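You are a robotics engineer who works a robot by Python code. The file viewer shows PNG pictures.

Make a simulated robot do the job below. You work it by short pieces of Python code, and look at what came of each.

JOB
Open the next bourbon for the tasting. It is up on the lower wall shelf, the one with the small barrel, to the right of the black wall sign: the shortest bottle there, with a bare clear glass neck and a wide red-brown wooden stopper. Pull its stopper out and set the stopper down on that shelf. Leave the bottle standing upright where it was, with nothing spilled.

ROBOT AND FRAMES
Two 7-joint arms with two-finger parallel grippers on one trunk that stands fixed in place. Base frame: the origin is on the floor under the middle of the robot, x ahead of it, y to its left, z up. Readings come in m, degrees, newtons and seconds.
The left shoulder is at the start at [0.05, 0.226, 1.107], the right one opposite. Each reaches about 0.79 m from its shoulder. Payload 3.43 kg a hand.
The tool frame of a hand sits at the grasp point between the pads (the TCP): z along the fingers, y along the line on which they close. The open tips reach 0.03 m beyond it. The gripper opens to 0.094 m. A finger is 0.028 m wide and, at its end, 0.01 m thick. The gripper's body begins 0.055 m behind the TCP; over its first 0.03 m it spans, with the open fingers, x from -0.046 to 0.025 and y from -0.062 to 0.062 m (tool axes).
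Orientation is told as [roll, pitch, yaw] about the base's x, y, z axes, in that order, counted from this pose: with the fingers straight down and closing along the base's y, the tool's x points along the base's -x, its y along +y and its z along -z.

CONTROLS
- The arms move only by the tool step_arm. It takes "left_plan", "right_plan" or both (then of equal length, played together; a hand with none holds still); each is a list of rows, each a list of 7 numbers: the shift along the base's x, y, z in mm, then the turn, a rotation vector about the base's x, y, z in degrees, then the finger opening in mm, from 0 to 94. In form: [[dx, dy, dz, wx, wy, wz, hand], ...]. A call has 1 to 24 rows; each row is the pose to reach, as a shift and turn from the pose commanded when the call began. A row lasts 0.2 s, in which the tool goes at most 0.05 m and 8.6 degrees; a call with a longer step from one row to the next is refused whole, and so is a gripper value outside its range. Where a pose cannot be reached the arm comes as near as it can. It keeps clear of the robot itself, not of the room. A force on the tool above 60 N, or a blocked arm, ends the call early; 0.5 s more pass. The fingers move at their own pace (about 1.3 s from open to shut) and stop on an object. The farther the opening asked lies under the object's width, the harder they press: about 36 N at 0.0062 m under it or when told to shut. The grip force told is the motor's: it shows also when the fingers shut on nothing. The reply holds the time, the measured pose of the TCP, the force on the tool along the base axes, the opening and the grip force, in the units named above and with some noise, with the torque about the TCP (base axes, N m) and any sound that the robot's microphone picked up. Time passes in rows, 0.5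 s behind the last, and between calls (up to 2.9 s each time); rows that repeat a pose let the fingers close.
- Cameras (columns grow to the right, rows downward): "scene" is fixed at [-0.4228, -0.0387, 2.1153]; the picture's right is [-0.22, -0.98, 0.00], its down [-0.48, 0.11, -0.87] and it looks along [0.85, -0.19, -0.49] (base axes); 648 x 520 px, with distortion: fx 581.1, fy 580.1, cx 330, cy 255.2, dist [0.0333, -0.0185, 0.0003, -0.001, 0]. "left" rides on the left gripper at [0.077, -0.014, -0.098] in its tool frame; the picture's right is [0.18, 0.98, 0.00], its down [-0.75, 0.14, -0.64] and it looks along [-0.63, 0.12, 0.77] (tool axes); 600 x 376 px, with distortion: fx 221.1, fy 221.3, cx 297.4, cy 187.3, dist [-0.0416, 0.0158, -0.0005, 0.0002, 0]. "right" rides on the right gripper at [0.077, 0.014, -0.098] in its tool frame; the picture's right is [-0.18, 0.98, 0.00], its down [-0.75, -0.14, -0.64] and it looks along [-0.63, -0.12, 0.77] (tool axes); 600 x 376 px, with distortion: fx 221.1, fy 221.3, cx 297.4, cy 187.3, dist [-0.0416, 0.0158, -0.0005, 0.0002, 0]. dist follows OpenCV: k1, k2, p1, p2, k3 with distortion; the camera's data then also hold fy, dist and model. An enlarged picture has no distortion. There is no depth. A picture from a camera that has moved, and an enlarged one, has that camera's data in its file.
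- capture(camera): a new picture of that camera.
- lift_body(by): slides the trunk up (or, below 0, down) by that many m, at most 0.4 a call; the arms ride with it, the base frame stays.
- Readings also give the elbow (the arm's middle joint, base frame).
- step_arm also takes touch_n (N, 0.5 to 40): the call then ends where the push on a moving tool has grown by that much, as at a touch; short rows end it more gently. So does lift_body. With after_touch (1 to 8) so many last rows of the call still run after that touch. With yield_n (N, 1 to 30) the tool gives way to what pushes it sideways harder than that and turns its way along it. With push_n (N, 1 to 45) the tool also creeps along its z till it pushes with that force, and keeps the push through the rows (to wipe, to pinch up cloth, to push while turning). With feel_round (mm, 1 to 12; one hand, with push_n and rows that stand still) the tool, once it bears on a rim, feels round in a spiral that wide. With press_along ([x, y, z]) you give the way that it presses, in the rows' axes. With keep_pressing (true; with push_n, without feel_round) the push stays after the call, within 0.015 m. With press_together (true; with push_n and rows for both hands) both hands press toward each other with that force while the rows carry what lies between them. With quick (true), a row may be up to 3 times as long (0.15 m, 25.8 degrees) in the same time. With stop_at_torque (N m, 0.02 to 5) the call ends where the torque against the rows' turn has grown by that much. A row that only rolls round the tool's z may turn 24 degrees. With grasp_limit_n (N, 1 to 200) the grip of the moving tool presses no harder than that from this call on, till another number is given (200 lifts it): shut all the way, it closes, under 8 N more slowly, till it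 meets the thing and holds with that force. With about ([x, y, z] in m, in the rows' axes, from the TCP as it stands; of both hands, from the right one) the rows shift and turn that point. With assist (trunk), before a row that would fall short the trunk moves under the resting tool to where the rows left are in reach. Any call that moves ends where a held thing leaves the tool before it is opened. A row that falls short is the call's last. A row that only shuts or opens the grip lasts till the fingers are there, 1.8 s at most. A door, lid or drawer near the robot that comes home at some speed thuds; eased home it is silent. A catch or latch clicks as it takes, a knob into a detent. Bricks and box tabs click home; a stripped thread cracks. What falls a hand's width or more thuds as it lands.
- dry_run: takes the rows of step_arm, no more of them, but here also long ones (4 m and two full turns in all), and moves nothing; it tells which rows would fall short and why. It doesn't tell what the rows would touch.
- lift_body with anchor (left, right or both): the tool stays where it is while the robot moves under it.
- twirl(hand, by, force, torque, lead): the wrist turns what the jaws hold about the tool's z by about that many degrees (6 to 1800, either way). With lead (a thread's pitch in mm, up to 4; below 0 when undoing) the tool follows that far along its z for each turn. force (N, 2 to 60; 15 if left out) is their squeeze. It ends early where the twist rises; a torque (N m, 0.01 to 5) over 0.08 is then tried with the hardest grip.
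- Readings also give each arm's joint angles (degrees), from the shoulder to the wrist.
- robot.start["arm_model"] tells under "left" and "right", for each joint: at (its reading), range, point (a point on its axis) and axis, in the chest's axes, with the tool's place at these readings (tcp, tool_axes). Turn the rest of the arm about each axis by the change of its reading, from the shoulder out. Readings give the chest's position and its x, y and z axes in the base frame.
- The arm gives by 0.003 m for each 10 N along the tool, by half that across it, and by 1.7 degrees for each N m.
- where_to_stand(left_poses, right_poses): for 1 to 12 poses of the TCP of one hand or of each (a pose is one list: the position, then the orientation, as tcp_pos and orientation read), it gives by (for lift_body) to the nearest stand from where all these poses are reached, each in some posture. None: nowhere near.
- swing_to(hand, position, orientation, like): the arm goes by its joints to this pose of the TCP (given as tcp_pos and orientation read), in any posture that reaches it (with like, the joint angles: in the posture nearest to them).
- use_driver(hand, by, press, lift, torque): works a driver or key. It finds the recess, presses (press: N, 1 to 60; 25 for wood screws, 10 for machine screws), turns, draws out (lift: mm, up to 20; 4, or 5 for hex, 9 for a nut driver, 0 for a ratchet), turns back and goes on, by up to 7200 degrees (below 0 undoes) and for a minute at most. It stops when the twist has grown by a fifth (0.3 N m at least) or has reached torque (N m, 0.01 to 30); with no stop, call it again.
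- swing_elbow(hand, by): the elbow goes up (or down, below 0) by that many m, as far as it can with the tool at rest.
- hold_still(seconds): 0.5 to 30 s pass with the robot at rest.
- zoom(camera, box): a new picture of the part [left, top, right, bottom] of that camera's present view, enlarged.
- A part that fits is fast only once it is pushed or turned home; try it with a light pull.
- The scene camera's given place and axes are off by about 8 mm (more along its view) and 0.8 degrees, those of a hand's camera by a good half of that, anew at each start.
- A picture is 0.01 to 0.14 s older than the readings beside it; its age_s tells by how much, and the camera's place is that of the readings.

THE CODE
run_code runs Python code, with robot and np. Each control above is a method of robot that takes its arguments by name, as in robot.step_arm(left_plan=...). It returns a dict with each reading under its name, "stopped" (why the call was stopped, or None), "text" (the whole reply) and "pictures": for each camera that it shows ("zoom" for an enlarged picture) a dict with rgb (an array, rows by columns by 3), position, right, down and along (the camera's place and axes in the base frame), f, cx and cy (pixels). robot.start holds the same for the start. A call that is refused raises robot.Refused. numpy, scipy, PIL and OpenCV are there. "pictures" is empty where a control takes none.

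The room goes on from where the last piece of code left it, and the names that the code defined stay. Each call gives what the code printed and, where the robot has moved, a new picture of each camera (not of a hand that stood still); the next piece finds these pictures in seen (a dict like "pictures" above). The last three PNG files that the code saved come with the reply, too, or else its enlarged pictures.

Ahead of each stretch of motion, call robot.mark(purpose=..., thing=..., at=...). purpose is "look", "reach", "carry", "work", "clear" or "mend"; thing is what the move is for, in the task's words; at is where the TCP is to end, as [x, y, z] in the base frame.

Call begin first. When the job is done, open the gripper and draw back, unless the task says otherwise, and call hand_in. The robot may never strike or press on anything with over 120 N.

Request:
begin()

```text
The code runs in /workdir/runs/start0.
t: 0.0
left_tcp_pos: [0.3814, 0.2267, 1.2878]
left_orientation: [-0.1, 0.0, 0.0]
left_contact_force: [-0.3, 0.2, 0.1]
left_moment: [0.0, 0.0, 0.01]
left_grip_width: 0.0941
left_grasp_force: 0.1
left_joint angles: [154.2, 34.1, -117.2, 75.7, 137.1, -115.2, 39.6]
left_elbow: [0.1736, 0.3792, 1.3398]
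right_tcp_pos: [0.4834, -0.2268, 1.1355]
right_orientation: [0.0, 0.0, 0.0]
right_contact_force: [-0.1, -1.1, 1.6]
right_moment: [0.01, 0.01, 0.03]
right_grip_width: 0.094
right_grasp_force: 0.0
right_joint angles: [109.8, 38.7, -79.2, 79.8, -77.7, 115.2, -134.6]
right_elbow: [0.2848, -0.4019, 1.1953]
trunk travel left (down, up): [-0.135, 0.132]
chest position: [-0.0004, -0.0002, 1.1071]
chest axes: [[1.0, 0.0, 0.0], [0.0, 1.0, 0.0], [0.0, 0.0, 1.0]]
at 0 s; pictures: scene, right, left
```

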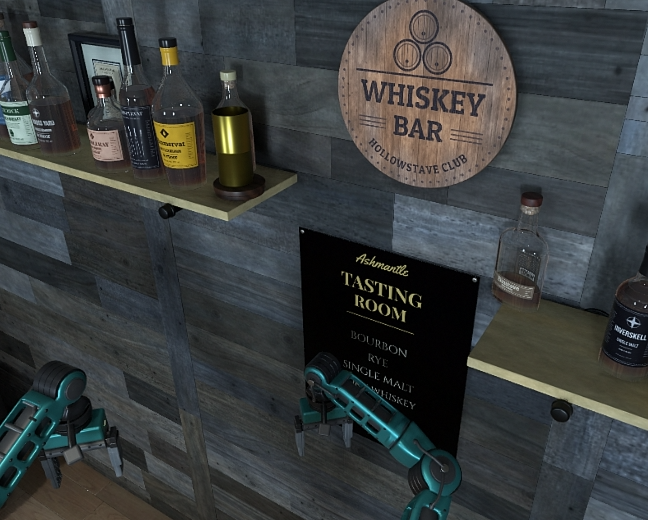

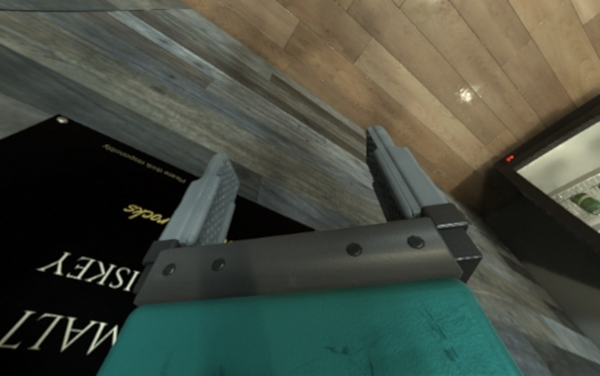

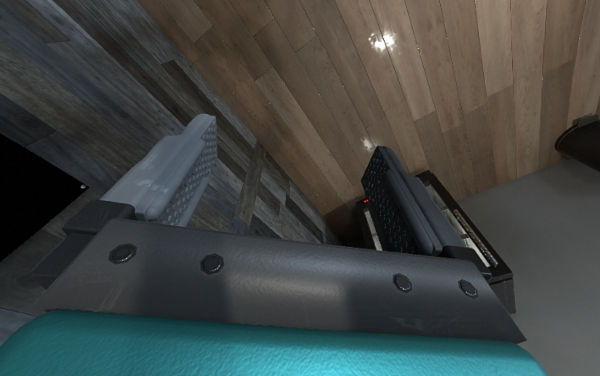

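```python
import json
from PIL import Image
print({k:(v if k not in('pictures',) else None) for k,v in robot.start.items()})
for k,p in robot.start['pictures'].items():
    print(k,{a:b for a,b in p.items() if a!='rgb'})
z=robot.zoom(camera='scene',box=[440,170,648,440])
print({a:b for a,b in z['pictures']['zoom'].items() if a!='rgb'}, z['pictures']['zoom']['rgb'].shape)
z2=robot.zoom(camera='scene',box=[470,180,580,320])
print({a:b for a,b in z2['pictures']['zoom'].items() if a!='rgb'}, z2['pictures']['zoom']['rgb'].shape)
```

```text
{'stopped': None, 'text': 't: 0.0\nleft_tcp_pos: [0.3814, 0.2267, 1.2878]\nleft_orientation: [-0.1, 0.0, 0.0]\nleft_contact_force: [-0.3, 0.2, 0.1]\nleft_moment: [0.0, 0.0, 0.01]\nleft_grip_width: 0.0941\nleft_grasp_force: 0.1\nleft_joint angles: [154.2, 34.1, -117.2, 75.7, 137.1, -115.2, 39.6]\nleft_elbow: [0.1736, 0.3792, 1.3398]\nright_tcp_pos: [0.4834, -0.2268, 1.1355]\nright_orientation: [0.0, 0.0, 0.0]\nright_contact_force: [-0.1, -1.1, 1.6]\nright_moment: [0.01, 0.01, 0.03]\nright_grip_width: 0.094\nright_grasp_force: 0.0\nright_joint angles: [109.8, 38.7, -79.2, 79.8, -77.7, 115.2, -134.6]\nright_elbow: [0.2848, -0.4019, 1.1953]\ntrunk travel left (down, up): [-0.135, 0.132]\nchest position: [-0.0004, -0.0002, 1.1071]\nchest axes: [[1.0, 0.0, 0.0], [0.0, 1.0, 0.0], [0.0, 0.0, 1.0]]', 't': 0.0, 'left_tcp_pos': [0.3814, 0.2267, 1.2878], 'left_orientation': [-0.1, 0.0, 0.0], 'left_contact_force': [-0.3, 0.2, 0.1], 'left_moment': [0.0, 0.0, 0.01], 'left_grip_width': 0.0941, 'left_grasp_force': 0.1, 'left_joint angles': [154.2, 34.1, -117.2, 75.7, 137.1, -115.2, 39.6], 'left_elbow': [0.1736, 0.3792, 1.3398], 'right_tcp_pos': [0.4834, -0.2268, 1.1355], 'right_orientation': [0.0, 0.0, 0.0], 'right_contact_force': [-0.1, -1.1, 1.6], 'right_moment':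 [0.01, 0.01, 0.03], 'right_grip_width': 0.094, 'right_grasp_force': 0.0, 'right_joint angles': [109.8, 38.7, -79.2, 79.8, -77.7, 115.2, -134.6], 'right_elbow': [0.2848, -0.4019, 1.1953], 'trunk travel left (down, up)': [-0.135, 0.132], 'chest position': [-0.0004, -0.0002, 1.1071], 'chest axes': [[1.0, 0.0, 0.0], [0.0, 1.0, 0.0], [0.0, 0.0, 1.0]], 'pictures': None, 'arm_model': {'left': {'at': [154.22, 34.06, -117.21, 75.69, 137.1, -115.17, 39.6], 'range': [[-66.0, 170.0], [-23.0, 147.0], [-147.0, 147.0], [2.0, 144.0], [-164.0, 164.0], [-115.0, 115.0], [-172.0, 172.0]], 'point': [[0.05, 0.1612, 0.0], [0.05, 0.2256, 0.0], [0.0828, 0.2767, 0.068], [0.172, 0.381, 0.2316], [0.2416, 0.3414, 0.2849], [0.3811, 0.2263, 0.3701], [0.3811, 0.2262, 0.3151]], 'axis': [[0.0, -1.0, 0.0], [-0.9005, 0.0, 0.435], [-0.3603, -0.5601, -0.746], [0.6894, 0.3789, -0.6174], [-0.698, 0.5755, -0.4262], [-0.6369, -0.7709, 0.0022], [0.0006, 0.0023, 1.0]], 'slides': [False, False, False, False, False, False, False], 'tcp': [0.381, 0.2259, 0.1801], 'tool_axes': [[-1.0, -0.0007, 0.0006], [-0.0007, 1.0, -0.0023], [-0.0006, -0.0023, -1.0]]}, 'right': {'at': [109.8, 38.66, -79.17, 79.77, -77.72, 115.16, -134.6], 'range': [[-66.0, 170.0], [-23.0, 147.0], [-147.0, 147.0], [2.0, 144.0], [-164.0, 164.0], [-115.0, 115.0], [-172.0, 172.0]], 'point': [[0.05, -0.1612, 0.0], [0.05, -0.2256, 0.0], [0.117, -0.2826, 0.0241], [0.2835, -0.4001, 0.0881], [0.3559, -0.3545, 0.1319], [0.4831, -0.2258, 0.217], [0.4831, -0.2257, 0.162]], 'axis': [[0.0, -1.0, 0.0], [0.3388, 0.0, -0.9409], [0.7347, -0.6247, 0.2645], [-0.4431, -0.1467, 0.8844], [0.636, 0.6439, 0.4254], [-0.7116, 0.7026, 0.0004], [-0.0001, 0.0005, -1.0]], 'slides': [False, False, False, False, False, False, False], 'tcp': [0.4831, -0.2257, 0.027], 'tool_axes': [[-1.0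, 0.0007, 0.0001], [0.0007, 1.0, 0.0005], [-0.0001, 0.0005, -1.0]]}}}
scene {'position': array([-0.4228, -0.0387,  2.1153]), 'right': array([-0.2192, -0.9757,  0.    ]), 'down': array([-0.476 ,  0.1069, -0.8729]), 'along': array([ 0.8517, -0.1913, -0.4879]), 'f': 581.1, 'cx': 330.0, 'cy': 255.2, 'fy': 580.1, 'dist': array([ 0.0333, -0.0185,  0.0003, -0.001 ,  0.    ]), 'model': 'radial', 'age_s': 0.056}
right {'position': array([ 0.4059, -0.2104,  1.2328]), 'right': array([1.837e-01, 9.830e-01, 7.000e-04]), 'down': array([ 0.7527, -0.1411,  0.6431]), 'along': array([ 0.6322, -0.1177, -0.7658]), 'f': 221.1, 'cx': 297.4, 'cy': 187.3, 'fy': 221.3, 'dist': array([-0.0416,  0.0158, -0.0005,  0.0002,  0.    ]), 'model': 'radial', 'age_s': 0.034}
left {'position': array([0.3049, 0.2106, 1.3842]), 'right': array([-0.1843,  0.9829, -0.0024]), 'down': array([0.7536, 0.1428, 0.6416]), 'along': array([ 0.631 ,  0.1164, -0.7671]), 'f': 221.1, 'cx': 297.4, 'cy': 187.3, 'fy': 221.3, 'dist': array([-0.0416,  0.0158, -0.0005,  0.0002,  0.    ]), 'model': 'radial', 'age_s': 0.04}
{'position': array([-0.4228, -0.0387,  2.1153]), 'right': array([-0.2192, -0.9757,  0.    ]), 'down': array([-0.476 ,  0.1069, -0.8729]), 'along': array([ 0.8517, -0.1913, -0.4879]), 'f': 1120.2, 'cx': 9.8, 'cy': 164.1, 'age_s': 0.056} (520, 648, 3)
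{'position': array([-0.4228, -0.0387,  2.1153]), 'right': array([-0.2192, -0.9757,  0.    ]), 'down': array([-0.476 ,  0.1069, -0.8729]), 'along': array([ 0.8517, -0.1913, -0.4879]), 'f': 2156.5, 'cx': -397.4, 'cy': 279.1, 'age_s': 0.056} (520, 648, 3)
at 0 s; pictures: 002_zoom.png, 003_zoom.png
```

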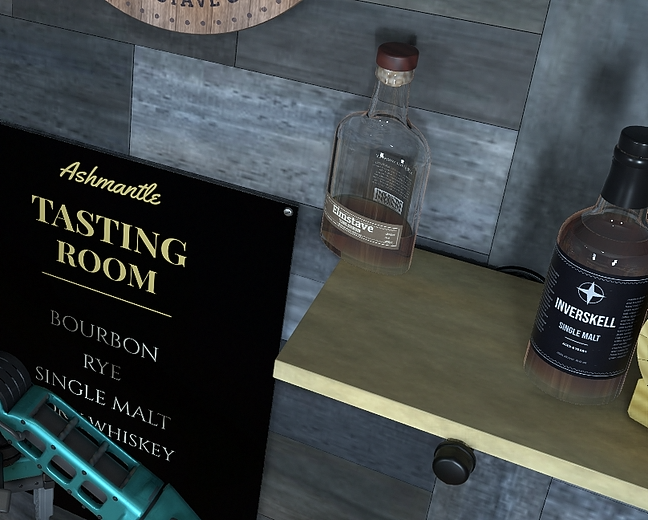

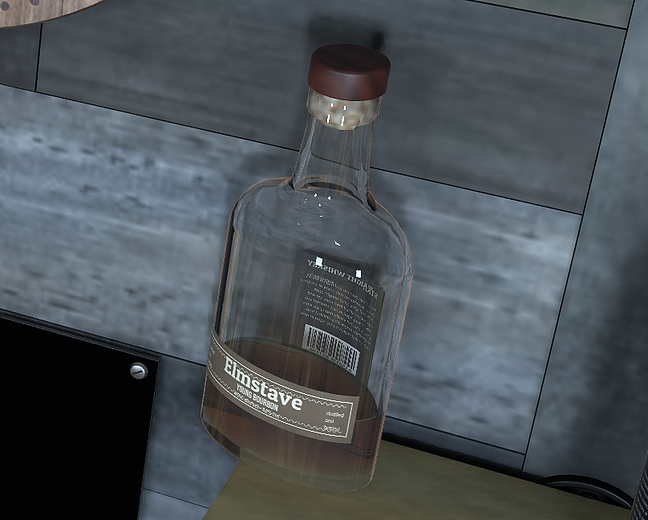

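```python
Z={}
def zz(name,cam,box):
    p=robot.zoom(camera=cam,box=box)['pictures']['zoom']; Z[name]=p
    Image.fromarray(p['rgb']).save(name+'.png')
    print(name,{a:b for a,b in p.items() if a in('f','cx','cy','position')},p['rgb'].shape)
    return p
Z['a']=z['pictures']['zoom'];Z['b']=z2['pictures']['zoom']
zz('sign','scene',[290,220,490,480])
zz('rsign','right',[0,100,260,376])
zz('lsign','left',[0,100,200,320])
```

```text
sign {'position': array([-0.4228, -0.0387,  2.1153]), 'f': 1164.5, 'cx': 203.9, 'cy': 70.5} (520, 648, 3)
rsign {'position': array([ 0.4059, -0.2104,  1.2328]), 'f': 293.8, 'cx': 415.4, 'cy': 118.4} (377, 600, 3)
lsign {'position': array([0.3049, 0.2106, 1.3842]), 'f': 368.5, 'cx': 521.1, 'cy': 148.9} (377, 600, 3)
at 0 s; pictures: sign.png, rsign.png, lsign.png
```

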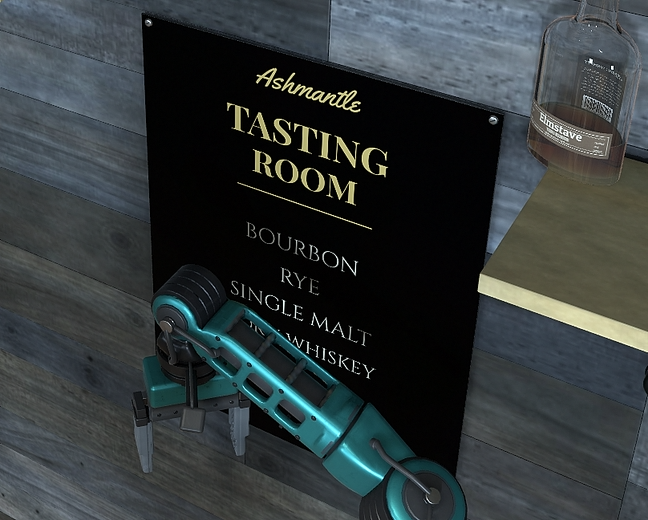

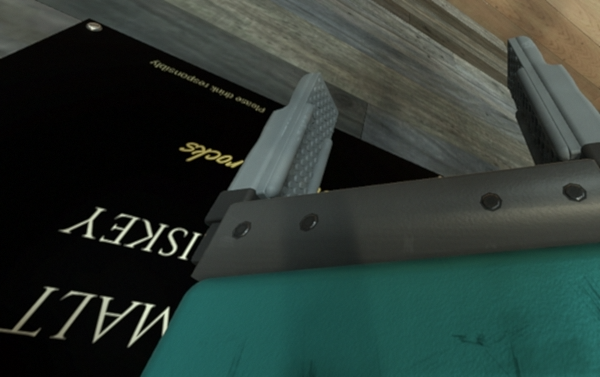

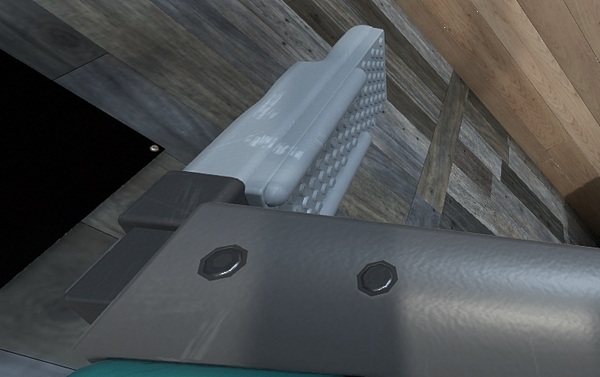

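```python
import cv2
def ray(p,u,v):
    if 'dist' in p:
        K=np.array([[p['f'],0,p['cx']],[0,p['fy'],p['cy']],[0,0,1]])
        x,y=cv2.undistortPoints(np.array([[[u,v]]],float),K,np.array(p['dist']))[0,0]
    else:
        x,y=(u-p['cx'])/p['f'],(v-p['cy'])/p['f']
    d=x*np.array(p['right'])+y*np.array(p['down'])+np.array(p['along'])
    return np.array(p['position']),d/np.linalg.norm(d)
def proj(p,X):
    d=np.array(X)-p['position']; c=np.array([d@p['right'],d@p['down'],d@p['along']])
    if 'dist' in p:
        K=np.array([[p['f'],0,p['cx']],[0,p['fy'],p['cy']],[0,0,1]])
        return cv2.projectPoints(c[None],np.zeros(3),np.zeros(3),K,np.array(p['dist']))[0][0,0]
    return np.array([p['cx']+p['f']*c[0]/c[2],p['cy']+p['f']*c[1]/c[2]])
def tri(*rs):
    A=np.zeros((3,3));b=np.zeros(3)
    for o,d in rs:
        M=np.eye(3)-np.outer(d,d);A+=M;b+=M@o
    X=np.linalg.solve(A,b)
    return X,[float(np.linalg.norm(np.cross(X-o,d))) for o,d in rs]
def hit(r,ax,val):
    o,d=r; return o+d*(val-o[ax])/d[ax]
np.set_printoptions(precision=4,suppress=True)
print(tri(ray(Z['sign'],368,380),ray(Z['rsign'],100,209)))
print(tri(ray(Z['sign'],364,345),ray(Z['rsign'],52,289)))
zz('s1','scene',[370,360,440,420])
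zz('s2','scene',[455,260,545,380])
zz('s3','scene',[540,230,648,440])
```

```text
(array([ 0.5395, -0.4548,  1.1183]), [0.0005425534144870317, 0.0005425534144872425])
(array([ 0.548 , -0.4495,  1.1663]), [0.00018764740462719957, 0.0001876474046273723])
s1 {'position': array([-0.4228, -0.0387,  2.1153]), 'f': 5048.6, 'cx': -326.4, 'cy': -910.6} (520, 648, 3)
s2 {'position': array([-0.4228, -0.0387,  2.1153]), 'f': 2517.4, 'cx': -410.6, 'cy': -20.7} (520, 648, 3)
s3 {'position': array([-0.4228, -0.0387,  2.1153]), 'f': 1444.2, 'cx': -174.8, 'cy': 62.5} (520, 648, 3)
at 0 s; pictures: s1.png, s2.png, s3.png
```

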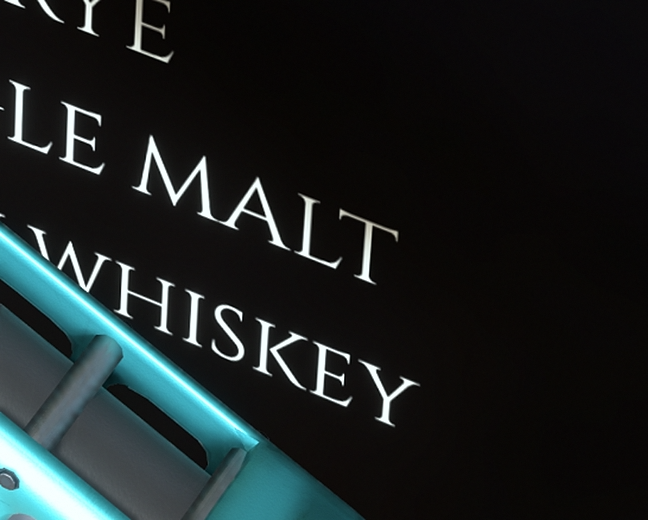

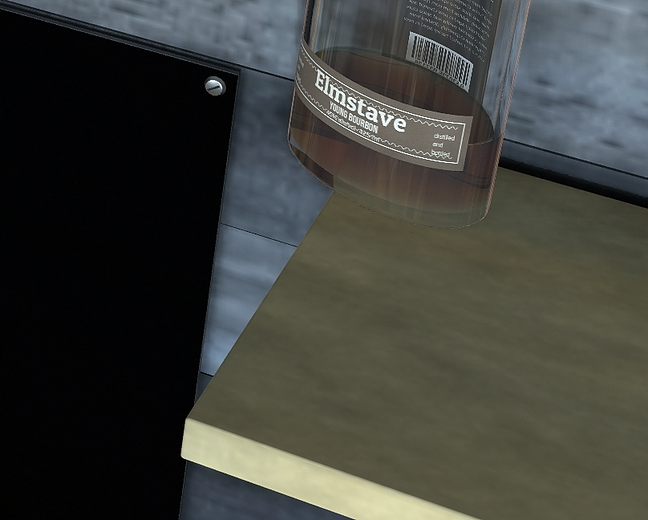

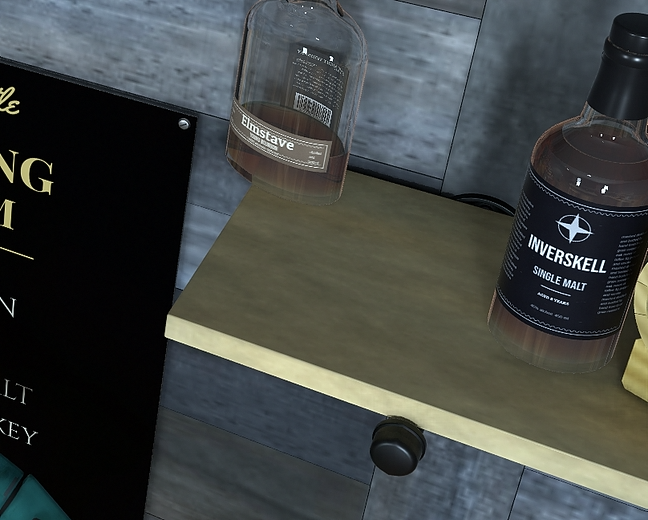

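```python
def dirh(p,a,b,z=1.3):
    A=hit(ray(p,*a),2,z);B=hit(ray(p,*b),2,z);d=B-A;return np.degrees(np.arctan2(d[1],d[0])),A,B
print(dirh(Z['sign'],(148,22),(493,120)))
print(dirh(Z['sign'],(237,183),(371,228)))
print(dirh(Z['s3'],(167,314),(648,479)))
print(dirh(Z['s3'],(167,314),(252,181)))
print(dirh(Z['s2'],(186,418),(333,187)))
print(dirh(Z['s2'],(500,165),(648,209)))
Y=tri(ray(Z['s1'],384,422),ray(Z['rsign'],100,209));T=tri(ray(Z['s1'],365,280),ray(Z['rsign'],52,289));print(Y,T)
print(tri(ray(Z['s1'],418,385),ray(Z['rsign'],61,233)))
print(tri(ray(Z['s1'],300,388),ray(Z['rsign'],141,220)))
print(tri(ray(Z['s1'],253,182),ray(Z['rsign'],97,364)))
```

```text
(np.float64(-134.16548867939898), array([ 1.1698, -0.3076,  1.3   ]), array([ 0.7839, -0.7049,  1.3   ]))
(np.float64(-133.43572797316835), array([ 0.7163, -0.3361,  1.3   ]), array([ 0.5942, -0.465 ,  1.3   ]))
(np.float64(-133.74314272965992), array([ 0.4906, -0.5529,  1.3   ]), array([ 0.227 , -0.8283,  1.3   ]))
(np.float64(-44.27475481020625), array([ 0.4906, -0.5529,  1.3   ]), array([ 0.6669, -0.7248,  1.3   ]))
(np.float64(-44.216435003174524), array([ 0.4903, -0.5532,  1.3   ]), array([ 0.6659, -0.7241,  1.3   ]))
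(np.float64(-135.62473845035464), array([ 0.6656, -0.8305,  1.3   ]), array([ 0.6059, -0.8889,  1.3   ]))
(array([ 0.5407, -0.4553,  1.1188]), [0.0006657565712489311, 0.0006657565712486126]) (array([ 0.5475, -0.4486,  1.1666]), [9.948028037332951e-05, 9.948028037353734e-05])
(array([ 0.5358, -0.4616,  1.1372]), [0.00043120917209553406, 0.00043120917209560854])
(array([ 0.557 , -0.4367,  1.1198]), [0.0008653778872200305, 0.0008653778872204561])
(array([ 0.57  , -0.4189,  1.1935]), [0.0057157645035771105, 0.0057157645035768425])
at 0 s; pictures: none, as the robot has not moved
```

```python
a=np.radians(-134.0);U=np.array([np.cos(a),np.sin(a),0]);N=np.array([-U[1],U[0],0]);print(U,N)
def hitn(r,n,val):
    o,d=r; return o+d*(val-o@n)/(d@n)
def wn(X): return np.array([X@U,X@N,X[2]])
def W(u,n,z): return u*U+n*N+np.array([0,0,z])
print(wn(Y[0]),wn(T[0]))
for nv in(0.69,0.70,0.71):
    B=hitn(ray(Z['s2'],500,165),N,nv);zs=B[2]
    print('back n',nv,'zs',zs)
    print(' corner',hit(ray(Z['s2'],186,418),2,zs),wn(hit(ray(Z['s2'],186,418),2,zs)))
    c=wn(hit(ray(Z['s2'],186,418),2,zs))
    print(' corner bottom',wn(hitn(ray(Z['s2'],182,457),N,c[1])))
    for px in[(203,420),(215,442),(240,459),(290,481),(335,491),(360,490),(373,478)]:
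        print('  base',px,wn(hit(ray(Z['b'],*px),2,zs)))
    print(' inversk',[wn(hit(ray(Z['s3'],*px),2,zs)) for px in[(488,318),(540,368),(612,358)]])
print('sign TR',wn(hitn(ray(Z['sign'],504,114),N,0.705)),'TL',wn(hitn(ray(Z['sign'],142,13),N,0.705)))
print('screw',wn(hitn(ray(Z['sign'],148,22),N,0.703)),wn(hitn(ray(Z['sign'],493,120),N,0.703)),wn(hitn(ray(Z['rsign'],94,27),N,0.703)),wn(hitn(ray(Z['lsign'],154,148),N,0.703)))
zz('top','scene',[505,183,560,238])
zz('bot','scene',[485,255,555,318])
zz('up','scene',[130,50,330,240])
```

```text
[-0.6947 -0.7193  0.    ] [ 0.7193 -0.6947  0.    ]
[-0.0481  0.7052  1.1188] [-0.0577  0.7054  1.1666]
back n 0.69 zs 1.5236747024515314
 corner [ 0.2398 -0.4121  1.5237] [0.1298 0.4587 1.5237]
 corner bottom [0.1305 0.4587 1.5056]
  base (203, 420) [0.1048 0.6598 1.5237]
  base (215, 442) [0.1161 0.6433 1.5237]
  base (240, 459) [0.1312 0.6349 1.5237]
  base (290, 481) [0.1574 0.6288 1.5237]
  base (335, 491) [0.1782 0.6316 1.5237]
  base (360, 490) [0.1882 0.6386 1.5237]
  base (373, 478) [0.1909 0.6521 1.5237]
 inversk [array([0.3057, 0.5614, 1.5237]), array([0.3412, 0.5275, 1.5237]), array([0.3777, 0.5604, 1.5237])]
back n 0.7 zs 1.5175581544801107
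 corner [ 0.2467 -0.4159  1.5176] [0.1279 0.4664 1.5176]
 corner bottom [0.1285 0.4664 1.4993]
  base (203, 420) [0.1025 0.6695 1.5176]
  base (215, 442) [0.114  0.6528 1.5176]
  base (240, 459) [0.1292 0.6443 1.5176]
  base (290, 481) [0.1557 0.6381 1.5176]
  base (335, 491) [0.1767 0.641  1.5176]
  base (360, 490) [0.1868 0.6481 1.5176]
  base (373, 478) [0.1896 0.6617 1.5176]
 inversk [array([0.3056, 0.5701, 1.5176]), array([0.3414, 0.5358, 1.5176]), array([0.3782, 0.569 , 1.5176])]
back n 0.71 zs 1.51144160650869
 corner [ 0.2535 -0.4198  1.5114] [0.1259 0.474  1.5114]
 corner bottom [0.1265 0.474  1.493 ]
  base (203, 420) [0.1003 0.6792 1.5114]
  base (215, 442) [0.1119 0.6624 1.5114]
  base (240, 459) [0.1273 0.6538 1.5114]
  base (290, 481) [0.154  0.6475 1.5114]
  base (335, 491) [0.1752 0.6504 1.5114]
  base (360, 490) [0.1854 0.6576 1.5114]
  base (373, 478) [0.1882 0.6714 1.5114]
 inversk [array([0.3054, 0.5787, 1.5114]), array([0.3416, 0.5441, 1.5114]), array([0.3788, 0.5777, 1.5114])]
sign TR [0.0664 0.705  1.5236] TL [-0.3594  0.705   1.5237]
screw [-0.3501  0.703   1.5155] [0.0571 0.703  1.5148] [0.0637 0.703  0.9604] [-0.3334  0.703   0.9766]
top {'position': array([-0.4228, -0.0387,  2.1153]), 'f': 5492.6, 'cx': -1584.4, 'cy': 682.2} (520, 648, 3)
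bot {'position': array([-0.4228, -0.0387,  2.1153]), 'f': 4792.6, 'cx': -1238.8, 'cy': 1.9} (520, 648, 3)
up {'position': array([-0.4228, -0.0387,  2.1153]), 'f': 1592.0, 'cx': 596.6, 'cy': 561.1} (520, 648, 3)
at 0 s; pictures: top.png, bot.png, up.png
```

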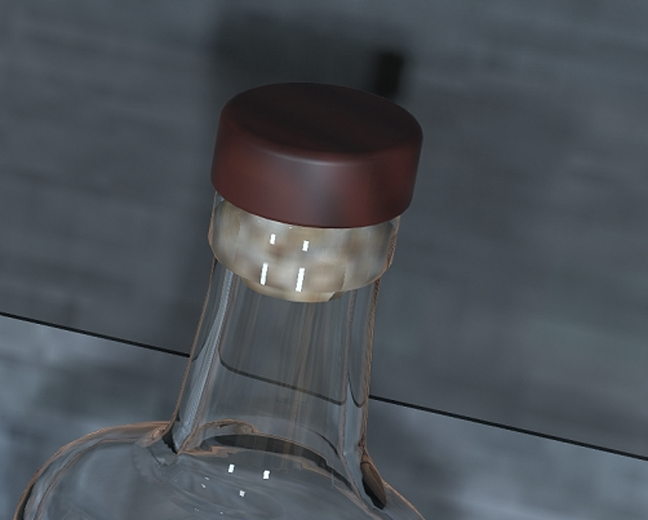

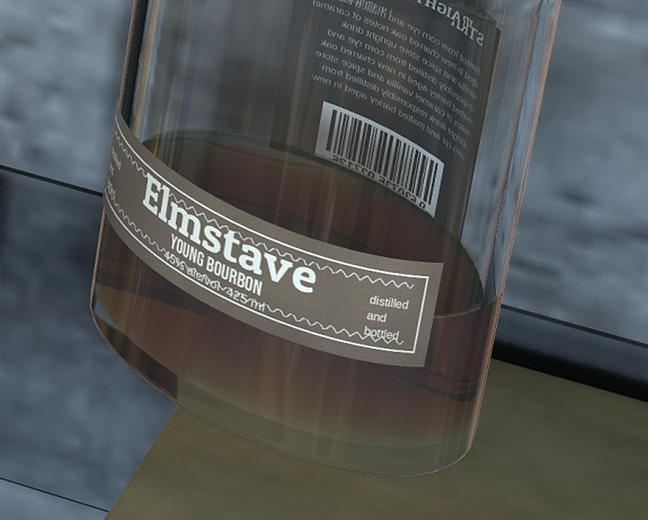

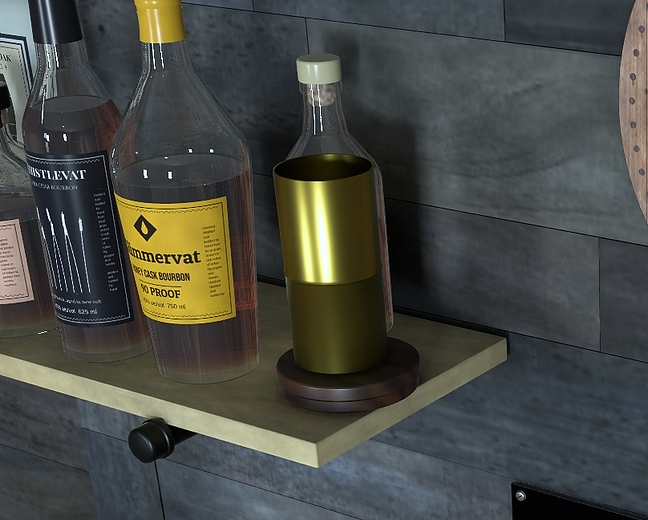

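```python
for nv in (0.66,0.666,0.672):
    X=hitn(ray(Z['top'],322,121),N,nv);print(X,wn(X))
X=hitn(ray(Z['top'],322,121),N,0.666)
cam=Z['top']['position'];h=X-cam;h[2]=0;h/=np.linalg.norm(h);s=np.array([h[1],-h[0],0])
def prof(p,px):
    P=hitn(ray(p,*px),h,X@h);return round((P-X)@s*1000,1),round(P[2],4)
for nm,l,r in[('head top',(220,110),(424,137)),('head bot',(211,178),(411,200)),('lip bot',(208,235),(393,258)),('neck top',(215,260),(380,280)),('neck bot',(173,418),(368,445))]:
    print(nm,prof(Z['top'],l),prof(Z['top'],r))
for nm,l,r in[('shoulder',(236,205),(409,245)),('body',(222,290),(401,325)),('base',(203,418),(375,470))]:
    print(nm,prof(Z['b'],l),prof(Z['b'],r))
print(h)
```

```text
[ 0.3747 -0.562   1.7295] [0.144  0.66   1.7295]
[ 0.3799 -0.5654  1.727 ] [0.1428 0.666  1.727 ]
[ 0.385  -0.5687  1.7246] [0.1417 0.672  1.7246]
head top (np.float64(-17.4), np.float64(1.7265)) (np.float64(17.3), np.float64(1.7266))
head bot (np.float64(-16.9), np.float64(1.7134)) (np.float64(17.2), np.float64(1.7145))
lip bot (np.float64(-15.7), np.float64(1.7024)) (np.float64(16.1), np.float64(1.703))
neck top (np.float64(-13.8), np.float64(1.6977)) (np.float64(14.6), np.float64(1.6984))
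neck bot (np.float64(-16.2), np.float64(1.6655)) (np.float64(17.9), np.float64(1.666))
shoulder (np.float64(-39.3), np.float64(1.6457)) (np.float64(40.1), np.float64(1.6391))
body (np.float64(-39.4), np.float64(1.5992)) (np.float64(43.9), np.float64(1.5967))
base (np.float64(-38.7), np.float64(1.5255)) (np.float64(45.9), np.float64(1.5142))
[ 0.8361 -0.5486  0.    ]
at 0 s; pictures: none, as the robot has not moved
```

```python
from scipy.spatial.transform import Rotation as Rot
R0=np.diag([-1.,1,-1])
def R_of(o): return Rot.from_euler('xyz',o,degrees=True).as_matrix()@R0
def o_of(R): return Rot.from_matrix(R@R0.T).as_euler('xyz',degrees=True)
def Rh(yaw,pitch=0,camup=False):
    y,p=np.radians([yaw,pitch]);z=np.array([np.cos(y)*np.cos(p),np.sin(y)*np.cos(p),np.sin(p)])
    x=np.array([0,0,1.])-z*z[2];x/=np.linalg.norm(x)
    if not camup:x=-x
    return np.c_[x,np.cross(z,x),z]
import warnings;warnings.filterwarnings('ignore')
def pose(P,R): return [float(v) for v in list(P)+list(o_of(R))]
print(robot.where_to_stand(right_poses=[pose([0.38,-0.565,1.682],Rh(-44,-1))])['text'])
print(robot.where_to_stand(left_poses=[pose([0.38,-0.565,1.6],Rh(-70,10))])['text'])
print(robot.where_to_stand(left_poses=[pose([0.247,-0.44,1.55],Rh(-80,10))])['text'])
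r=robot.dry_run(right_plan=[[-100,0,200,0,-60,0,94]]);print(r)
zz('f1','scene',[280,380,380,470])
zz('f2','scene',[20,390,140,500])
```

```text
by: 0.1
by: None
by: None
{'stopped': None, 'text': 'every row is in reach', 'every row is in reach': '', 'pictures': {}}
f1 {'position': array([-0.4228, -0.0387,  2.1153]), 'f': 3378.1, 'cx': 323.7, 'cy': -725.6} (520, 648, 3)
f2 {'position': array([-0.4228, -0.0387,  2.1153]), 'f': 2760.7, 'cx': 1499.5, 'cy': -635.0} (520, 648, 3)
at 0 s; pictures: scene, f1.png, f2.png
```

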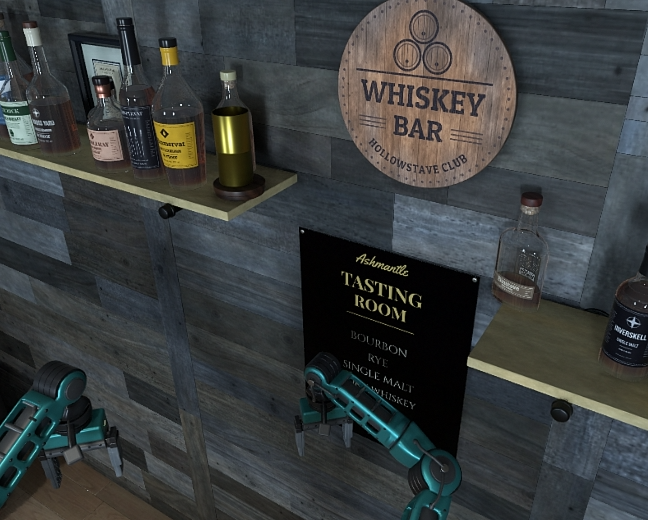

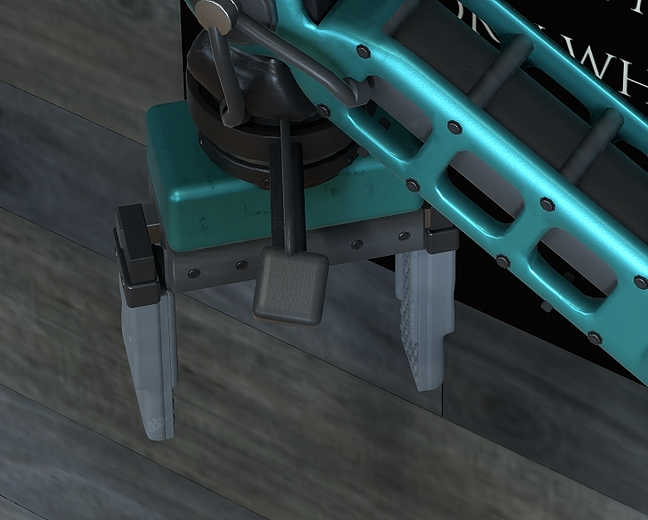

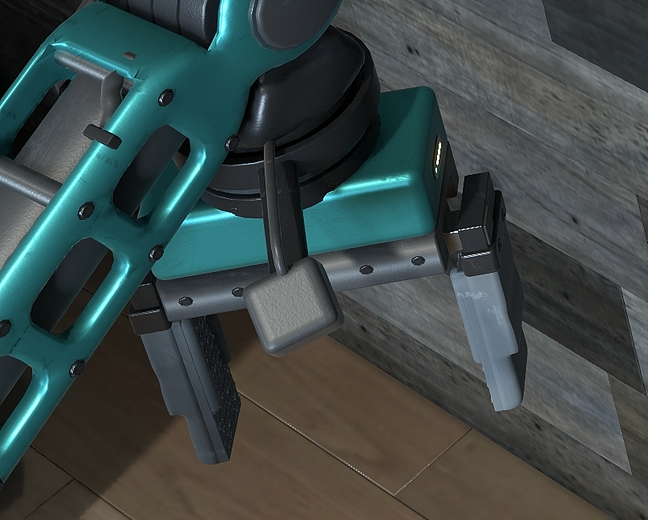

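```python
S=robot.start
def rectify(p,O,ex,ey,xr,yr,res=0.0002):
    xs=np.arange(xr[0],xr[1],res);ys=np.arange(yr[0],yr[1],res)
    G=O+xs[None,:,None]*ex+ys[:,None,None]*ey
    d=G-p['position'];c=np.stack([d@p['right'],d@p['down'],d@p['along']],-1)
    x,y=c[...,0]/c[...,2],c[...,1]/c[...,2]
    if 'dist' in p:
        k1,k2,p1,p2,_=p['dist'];r2=x*x+y*y;f=1+k1*r2+k2*r2*r2
        x,y=x*f+2*p1*x*y+p2*(r2+2*x*x),y*f+p1*(r2+2*y*y)+2*p2*x*y
    im=cv2.remap(p['rgb'],(p['cx']+p['f']*x).astype('f4'),(p['cy']+p.get('fy',p['f'])*y).astype('f4'),cv2.INTER_CUBIC)
    return im
pl=S['pictures']['left'];RL=R_of(S['left_orientation']);PL=np.array(S['left_tcp_pos'])
ims=[]
for sg in(-1,1):
    im=rectify(pl,PL+sg*0.047*RL[:,1],RL[:,2],RL[:,0],(-0.06,0.05),(-0.03,0.03)).copy()
    im=np.clip(im*1.5,0,255).astype('u1')
    for i in range(0,550,50):cv2.line(im,(i,0),(i,300),(255,0,0) if i==300 else (255,255,0),1)
    for i in range(0,300,50):cv2.line(im,(0,i),(550,i),(255,0,0) if i==150 else (255,255,0),1)
    ims.append(im)
Image.fromarray(np.vstack(ims)).save('pads.png')
AM=S['arm_model']
def fk(side,q,cz=1.1071):
    m=AM[side];Rm=np.eye(3);t=np.zeros(3);pts=[]
    for i in range(7):
        p=np.array(m['point'][i]);ax=np.array(m['axis'][i]);ax/=np.linalg.norm(ax)
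        pts.append(Rm@p+t)
        Ri=Rot.from_rotvec(ax*np.radians(q[i]-m['at'][i])).as_matrix()
        t=Rm@(p-Ri@p)+t;Rm=Rm@Ri
    off=np.array([0,0,cz])
    return Rm@np.array(m['tcp'])+t+off,Rm@np.array(m['tool_axes']).T,np.array(pts)+off
from scipy.optimize import least_squares
def ik(side,P,R,q0,cz,w=1e-4,elbow=None):
    rg=np.array(AM[side]['range'])
    def f(q):
        p,r,pts=fk(side,q,cz)
        e=[p-P,0.2*Rot.from_matrix(r@R.T).as_rotvec(),w*np.radians(q-q0)]
        if elbow is not None:e.append(0.01*(pts[3]-elbow))
        return np.concatenate(e)
    s=least_squares(f,np.clip(q0,rg[:,0]+.01,rg[:,1]-.01),bounds=(rg[:,0],rg[:,1]),max_nfev=60)
    return s.x,np.linalg.norm(s.fun[:6])
def family(side,P,R,cz,step=15):
    P=np.array(P);sh=np.array([0.05,0.2256*(1 if side=='left' else -1),cz]);w=P-0.19*R[:,2];d=w-sh;L=np.linalg.norm(d);d/=L
    a=(0.3044**2-0.2947**2+L*L)/(2*L);rr=np.sqrt(max(0.3044**2-a*a,0))
    e1=np.array([0,0,-1.])+d*d[2];e1/=np.linalg.norm(e1);e2=np.cross(d,e1)
    out=[];rng=np.random.default_rng(0);rg=np.array(AM[side]['range'])
    for ang in range(-180,180,step):
        el=sh+a*d+rr*(np.cos(np.radians(ang))*e1+np.sin(np.radians(ang))*e2)
        sols=[]
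        for k in range(6):
            q0=np.array([110,30,0,70,0,0,0.])+rng.uniform(-1,1,7)*[30,20,100,20,150,100,160]
            q,e=ik(side,P,R,q0,cz,1e-6,el)
            if e<1e-3 and np.linalg.norm(fk(side,q,cz)[2][3]-el)<0.01 and not any(np.abs(q-s).max()<10 for s in sols):sols.append(q)
        for q in sols:print(ang,np.round(q),'elbow',np.round(el,3),'un',np.round(wn(el)[:2],3))
family('right',[0.38,-0.565,1.682],Rh(-40,0),1.237,30)
```

```text
-30 [144.  54. -66.  64.  34. -84.  15.] elbow [ 0.157 -0.461  1.398] un [0.222 0.433]
0 [127.  44. -29.  64.  11. -90.   1.] elbow [ 0.221 -0.427  1.388] un [0.154 0.456]
30 [123.  28.   1.  64. -16. -89. -16.] elbow [ 0.265 -0.369  1.398] un [0.082 0.447]
60 [126.  13.  25.  64. -40. -82. -30.] elbow [ 0.276 -0.303  1.426] un [0.026 0.409]
90 [136.   1.  50.  64. 117.  69. 140.] elbow [ 0.252 -0.245  1.464] un [0.002 0.351]
90 [136.   1.  50.  64. -63. -69. -40.] elbow [ 0.252 -0.245  1.464] un [0.002 0.351]
at 0 s; pictures: pads.png
```

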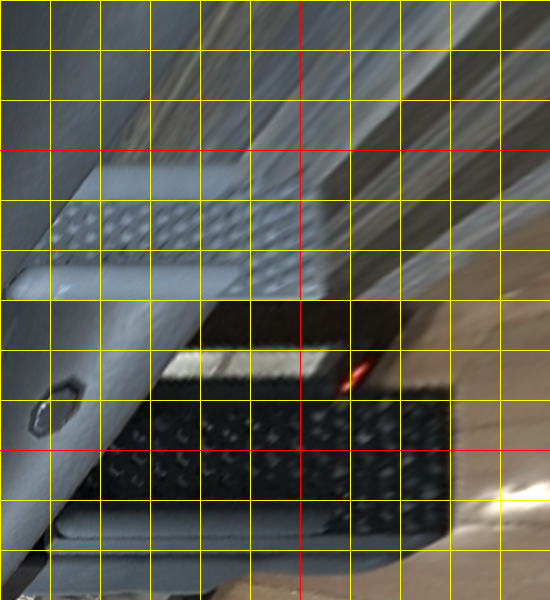

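```python
def crop(p,box,s=6,gain=1.0,grid=10,pts=None):
    l,t,r_,b=box;im=p['rgb'][t:b,l:r_].astype('f4')*gain
    im=cv2.resize(np.clip(im,0,255).astype('u1'),None,fx=s,fy=s,interpolation=cv2.INTER_CUBIC)
    for x in range((l//grid+1)*grid,r_,grid):
        X_=int((x-l+.5)*s);cv2.line(im,(X_,0),(X_,6),(255,255,0),1);cv2.putText(im,str(x),(X_-12,17),0,0.35,(255,255,0),1)
        for y in range((t//grid+1)*grid,b,grid):
            cv2.circle(im,(X_,int((y-t+.5)*s)),1,(255,255,0),-1)
    for y in range((t//grid+1)*grid,b,grid):
        Y_=int((y-t+.5)*s);cv2.putText(im,str(y),(0,Y_+4),0,0.35,(255,255,0),1)
    if pts is not None:
        for q in pts:cv2.circle(im,(int(round((q[0]-l+.5)*s)),int(round((q[1]-t+.5)*s))),1,(0,255,0),-1)
    return im
pr=S['pictures']['right']
Image.fromarray(np.vstack([np.hstack([crop(pl,(180,100,250,170),7,1.3),crop(pl,(345,130,415,200),7,1.8)]),np.hstack([crop(pr,(190,135,260,205),7,1.8),crop(pr,(340,110,410,180),7,1.8)])])).save('tips.png')
Image.fromarray(np.vstack([crop(pl,(30,200,540,360),2,1.5,50),crop(pr,(30,190,540,350),2,1.8,50)])).save('body.png')
```

```text
at 0 s; pictures: tips.png, body.png
```

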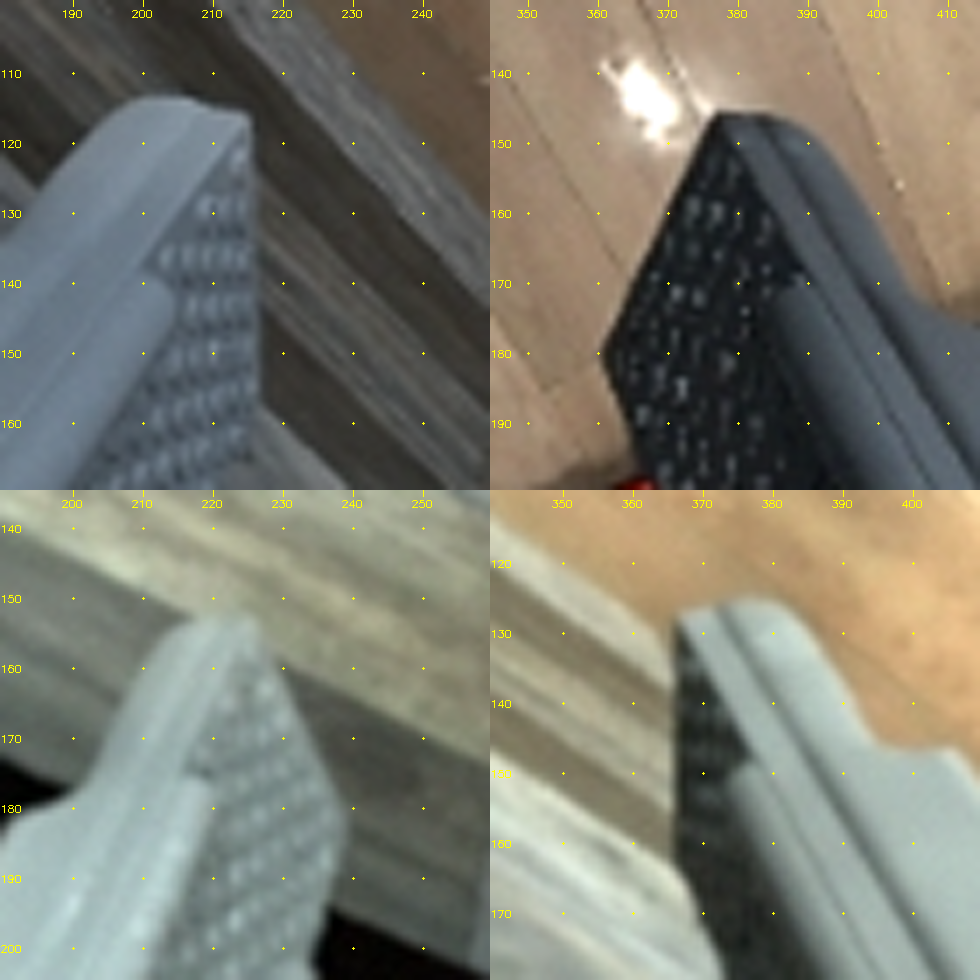

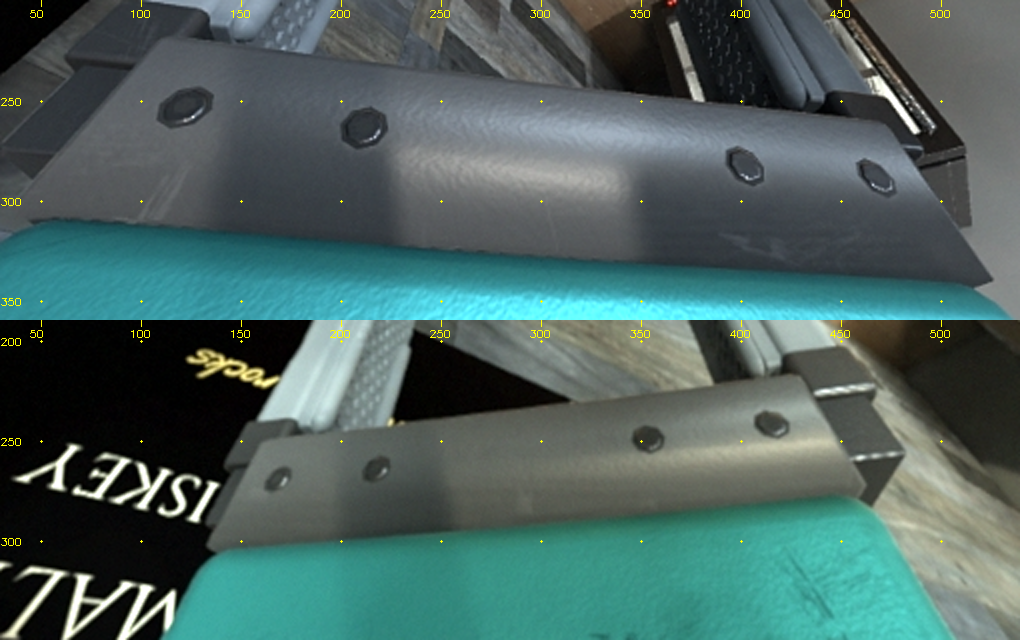

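```python
def orth(M):
    u,_,v=np.linalg.svd(M);return u@v
MOUNT={}
for sd in('left','right'):
    p=S['pictures'][sd];R=R_of(S[sd+'_orientation']);P=np.array(S[sd+'_tcp_pos'])
    MOUNT[sd]=(R.T@(p['position']-P),orth(R.T@np.c_[p['right'],p['down'],p['along']]));print(MOUNT[sd])
Mr=MOUNT['right'][1];F=np.diag([1,-1,1.]);Ml=F@Mr@np.diag([-1,1,1.])
NOM={'left':(np.array([0.077,-0.014,-0.098]),Ml),'right':(np.array([0.077,0.014,-0.098]),Mr)}
obs={'left':[(215,116.3),(216.7,160),(377,145.8),(360.7,180.3),(122,252.5),(211.3,263.3),(401.8,282),(467.8,287.8)],
'right':[(225,152.5),(239.5,182),(366.3,127.8),(365.7,164.5),(168,268.5),(217.5,264),(353.7,248.7),(415.3,241.5)]}
def mk(sd,v):
    t,M=NOM[sd];M=M@Rot.from_rotvec(v[3:]).as_matrix();p=dict(S['pictures'][sd]);p.update(position=t+v[:3],right=M[:,0],down=M[:,1],along=M[:,2]);return p
def res(v):
    hw,tz,sx,sz,y1,y2,gy=v[12:]
    pts=[(hw,-gy,tz),(-hw,-gy,tz),(hw,gy,tz),(-hw,gy,tz),(sx,-y2,sz),(sx,-y1,sz),(sx,y1,sz),(sx,y2,sz)]
    e=[]
    for i,sd in enumerate(('left','right')):
        w=v[6*i:6*i+6];p=mk(sd,w)
        for X_,o in zip(pts,obs[sd]):e+=list((proj(p,X_)-o)/0.5)
        e+=list(w[:3]/0.006)+list(w[3:]/np.radians(0.45))
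    e+=[(hw-.014)/.0005,(tz-.03)/.0005,(gy-.047)/.0003]
    return np.array(e)
sol=least_squares(res,np.r_[np.zeros(12),.014,.03,.02,-.06,.022,.04,.047],x_scale=1e-3)
print(sol.x,np.round(sol.fun,1));print(np.sqrt(np.diag(np.linalg.inv(sol.jac.T@sol.jac))))
CAL={'left':sol.x[:6],'right':sol.x[6:12]}
```

```text
(array([ 0.0765, -0.0163, -0.0964]), array([[ 0.1843, -0.7536, -0.631 ],
       [ 0.9829,  0.1417,  0.1178],
       [ 0.0007, -0.6419,  0.7668]]))
(array([ 0.0775,  0.0164, -0.0973]), array([[-0.1837, -0.7527, -0.6322],
       [ 0.983 , -0.1411, -0.1177],
       [-0.0007, -0.6431,  0.7658]]))
[-0.0089  0.0027  0.011   0.0074  0.0005 -0.0021  0.0053  0.001  -0.0014
 -0.0073  0.0036  0.0029  0.0138  0.0299  0.0249 -0.0623  0.0212  0.0386
  0.0471] [ 0.2  0.9  0.6 -2.   0.1 -1.1 -0.8  1.8  0.   0.9 -0.2 -0.5 -0.1 -0.2
  0.2 -0.1 -1.5  0.5  1.8  0.9  0.1 -0.3  0.1 -0.7 -0.5  2.2  0.1  0.5
  0.3 -1.4 -0.1 -0.1  0.  -0.9  0.   0.4  0.   0.3  0.9  0.2 -0.2 -0.9
  0.5  0.4 -0.4 -0.1  0.3]
[0.0008 0.0004 0.001  0.0054 0.0029 0.0018 0.0009 0.0005 0.0011 0.0054
 0.0034 0.0022 0.0002 0.0005 0.001  0.001  0.0004 0.0007 0.0003]
at 0 s; pictures: none, as the robot has not moved
```

```python
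ZS=1.52;UE=0.128;NF=0.462;NW=0.705
def boxd(p,lo,hi):
    p=np.atleast_2d(p);q=np.c_[p@U,p@N,p[:,2]];return np.linalg.norm(np.maximum(np.maximum(lo-q,q-hi),0),axis=1)
def envd(p):
    p=np.atleast_2d(p)
    return np.minimum.reduce([boxd(p,np.array([UE,NF,ZS-.02]),np.array([1.2,.8,ZS])),boxd(p,np.array([.255,NF-.03,ZS-.06]),np.array([.30,.8,ZS-.02])),boxd(p,np.array([-1.5,NF,1.58]),np.array([-.35,.8,1.95])),boxd(p,np.array([.30,.525,ZS]),np.array([.6,.8,1.8])),boxd(p,np.array([.385,.48,ZS]),np.array([.8,.8,1.7])),NW-p@N])
def armclear(pts):
    t=np.linspace(0,1,30)[:,None]
    return min(envd(pts[3]+t*(pts[5]-pts[3])).min(),envd(pts[1]+t*(pts[3]-pts[1])).min())
def elb(side,P,R,cz,ang):
    sh=np.array([0.05,0.2256*(1 if side=='left' else -1),cz]);w=P-0.19*R[:,2];d=w-sh;L=np.linalg.norm(d);d/=L
    a=(0.3044**2-0.2947**2+L*L)/(2*L);rr=np.sqrt(max(0.3044**2-a*a,0))
    e1=np.array([0,0,-1.])+d*d[2];e1/=np.linalg.norm(e1);e2=np.cross(d,e1)
    return sh+a*d+rr*(np.cos(np.radians(ang))*e1+np.sin(np.radians(ang))*e2)
B=np.array([0.378,-0.564,1.685])
for cz in(1.2,1.237):
  for yaw in(-44,-60,-70,-80):
    R=Rh(yaw);P=B-0.012*R[:,2];line=[]
    for ang in range(-75,106,15):
        el=elb('right',P,R,cz,ang);q,e=ik('right',P,R,np.array([130,35,-20+ang*.8,60,10-ang*.8,-85,-ang*.4]),cz,1e-6,el)
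        pts=fk('right',q,cz)[2]
        line.append('%d:%s'%(ang,'%.0f'%(1000*armclear(pts)) if e<1e-3 and np.linalg.norm(pts[3]-el)<.005 else '-'))
    print(cz,yaw,' '.join(line))
family('right',B-0.012*Rh(-70)[:,2],Rh(-70,0),1.237,30)
```

```text
1.2 -44 -75:- -60:- -45:37 -30:- -15:22 0:19 15:20 30:31 45:46 60:60 75:- 90:- 105:-
1.2 -60 -75:- -60:- -45:28 -30:22 -15:27 0:41 15:56 30:71 45:85 60:- 75:- 90:- 105:-
1.2 -70 -75:43 -60:33 -45:32 -30:38 -15:49 0:- 15:80 30:- 45:- 60:- 75:- 90:- 105:-
1.2 -80 -75:50 -60:50 -45:55 -30:63 -15:- 0:- 15:94 30:- 45:- 60:- 75:- 90:- 105:-
1.237 -44 -75:- -60:- -45:30 -30:16 -15:8 0:4 15:9 30:29 45:50 60:69 75:87 90:- 105:-
1.237 -60 -75:48 -60:29 -45:15 -30:6 -15:16 0:39 15:59 30:78 45:94 60:109 75:- 90:- 105:-
1.237 -70 -75:35 -60:19 -45:9 -30:23 -15:- 0:- 15:87 30:103 45:- 60:- 75:- 90:- 105:-
1.237 -80 -75:25 -60:18 -45:29 -30:- -15:- 0:- 15:106 30:121 45:- 60:- 75:- 90:- 105:-
-90 [ 166.   42. -124.   60.   40.  -88.   44.] elbow [ 0.117 -0.415  1.465] un [0.218 0.372]
-30 [129.  39. -46.  60. -14. -94.  16.] elbow [ 0.231 -0.406  1.402] un [0.131 0.448]
0 [120.  26. -15.  60. -40. -87.   2.] elbow [ 0.277 -0.356  1.393] un [0.064 0.446]
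30 [121.  10.  15.  60. 112.  74. 172.] elbow [ 0.297 -0.292  1.402] un [0.003 0.416]
30 [120.  13.  10.  60. -63. -76.  -7.] elbow [ 0.297 -0.292  1.402] un [0.003 0.416]
60 [126.  -2.  38.  60. -90. -61. -11.] elbow [ 0.286 -0.23   1.429] un [-0.033  0.366]
90 [ 138.  -11.   65.   60. -118.  -46.   -6.] elbow [ 0.247 -0.187  1.465] un [-0.037  0.308]
at 0 s; pictures: none, as the robot has not moved
```

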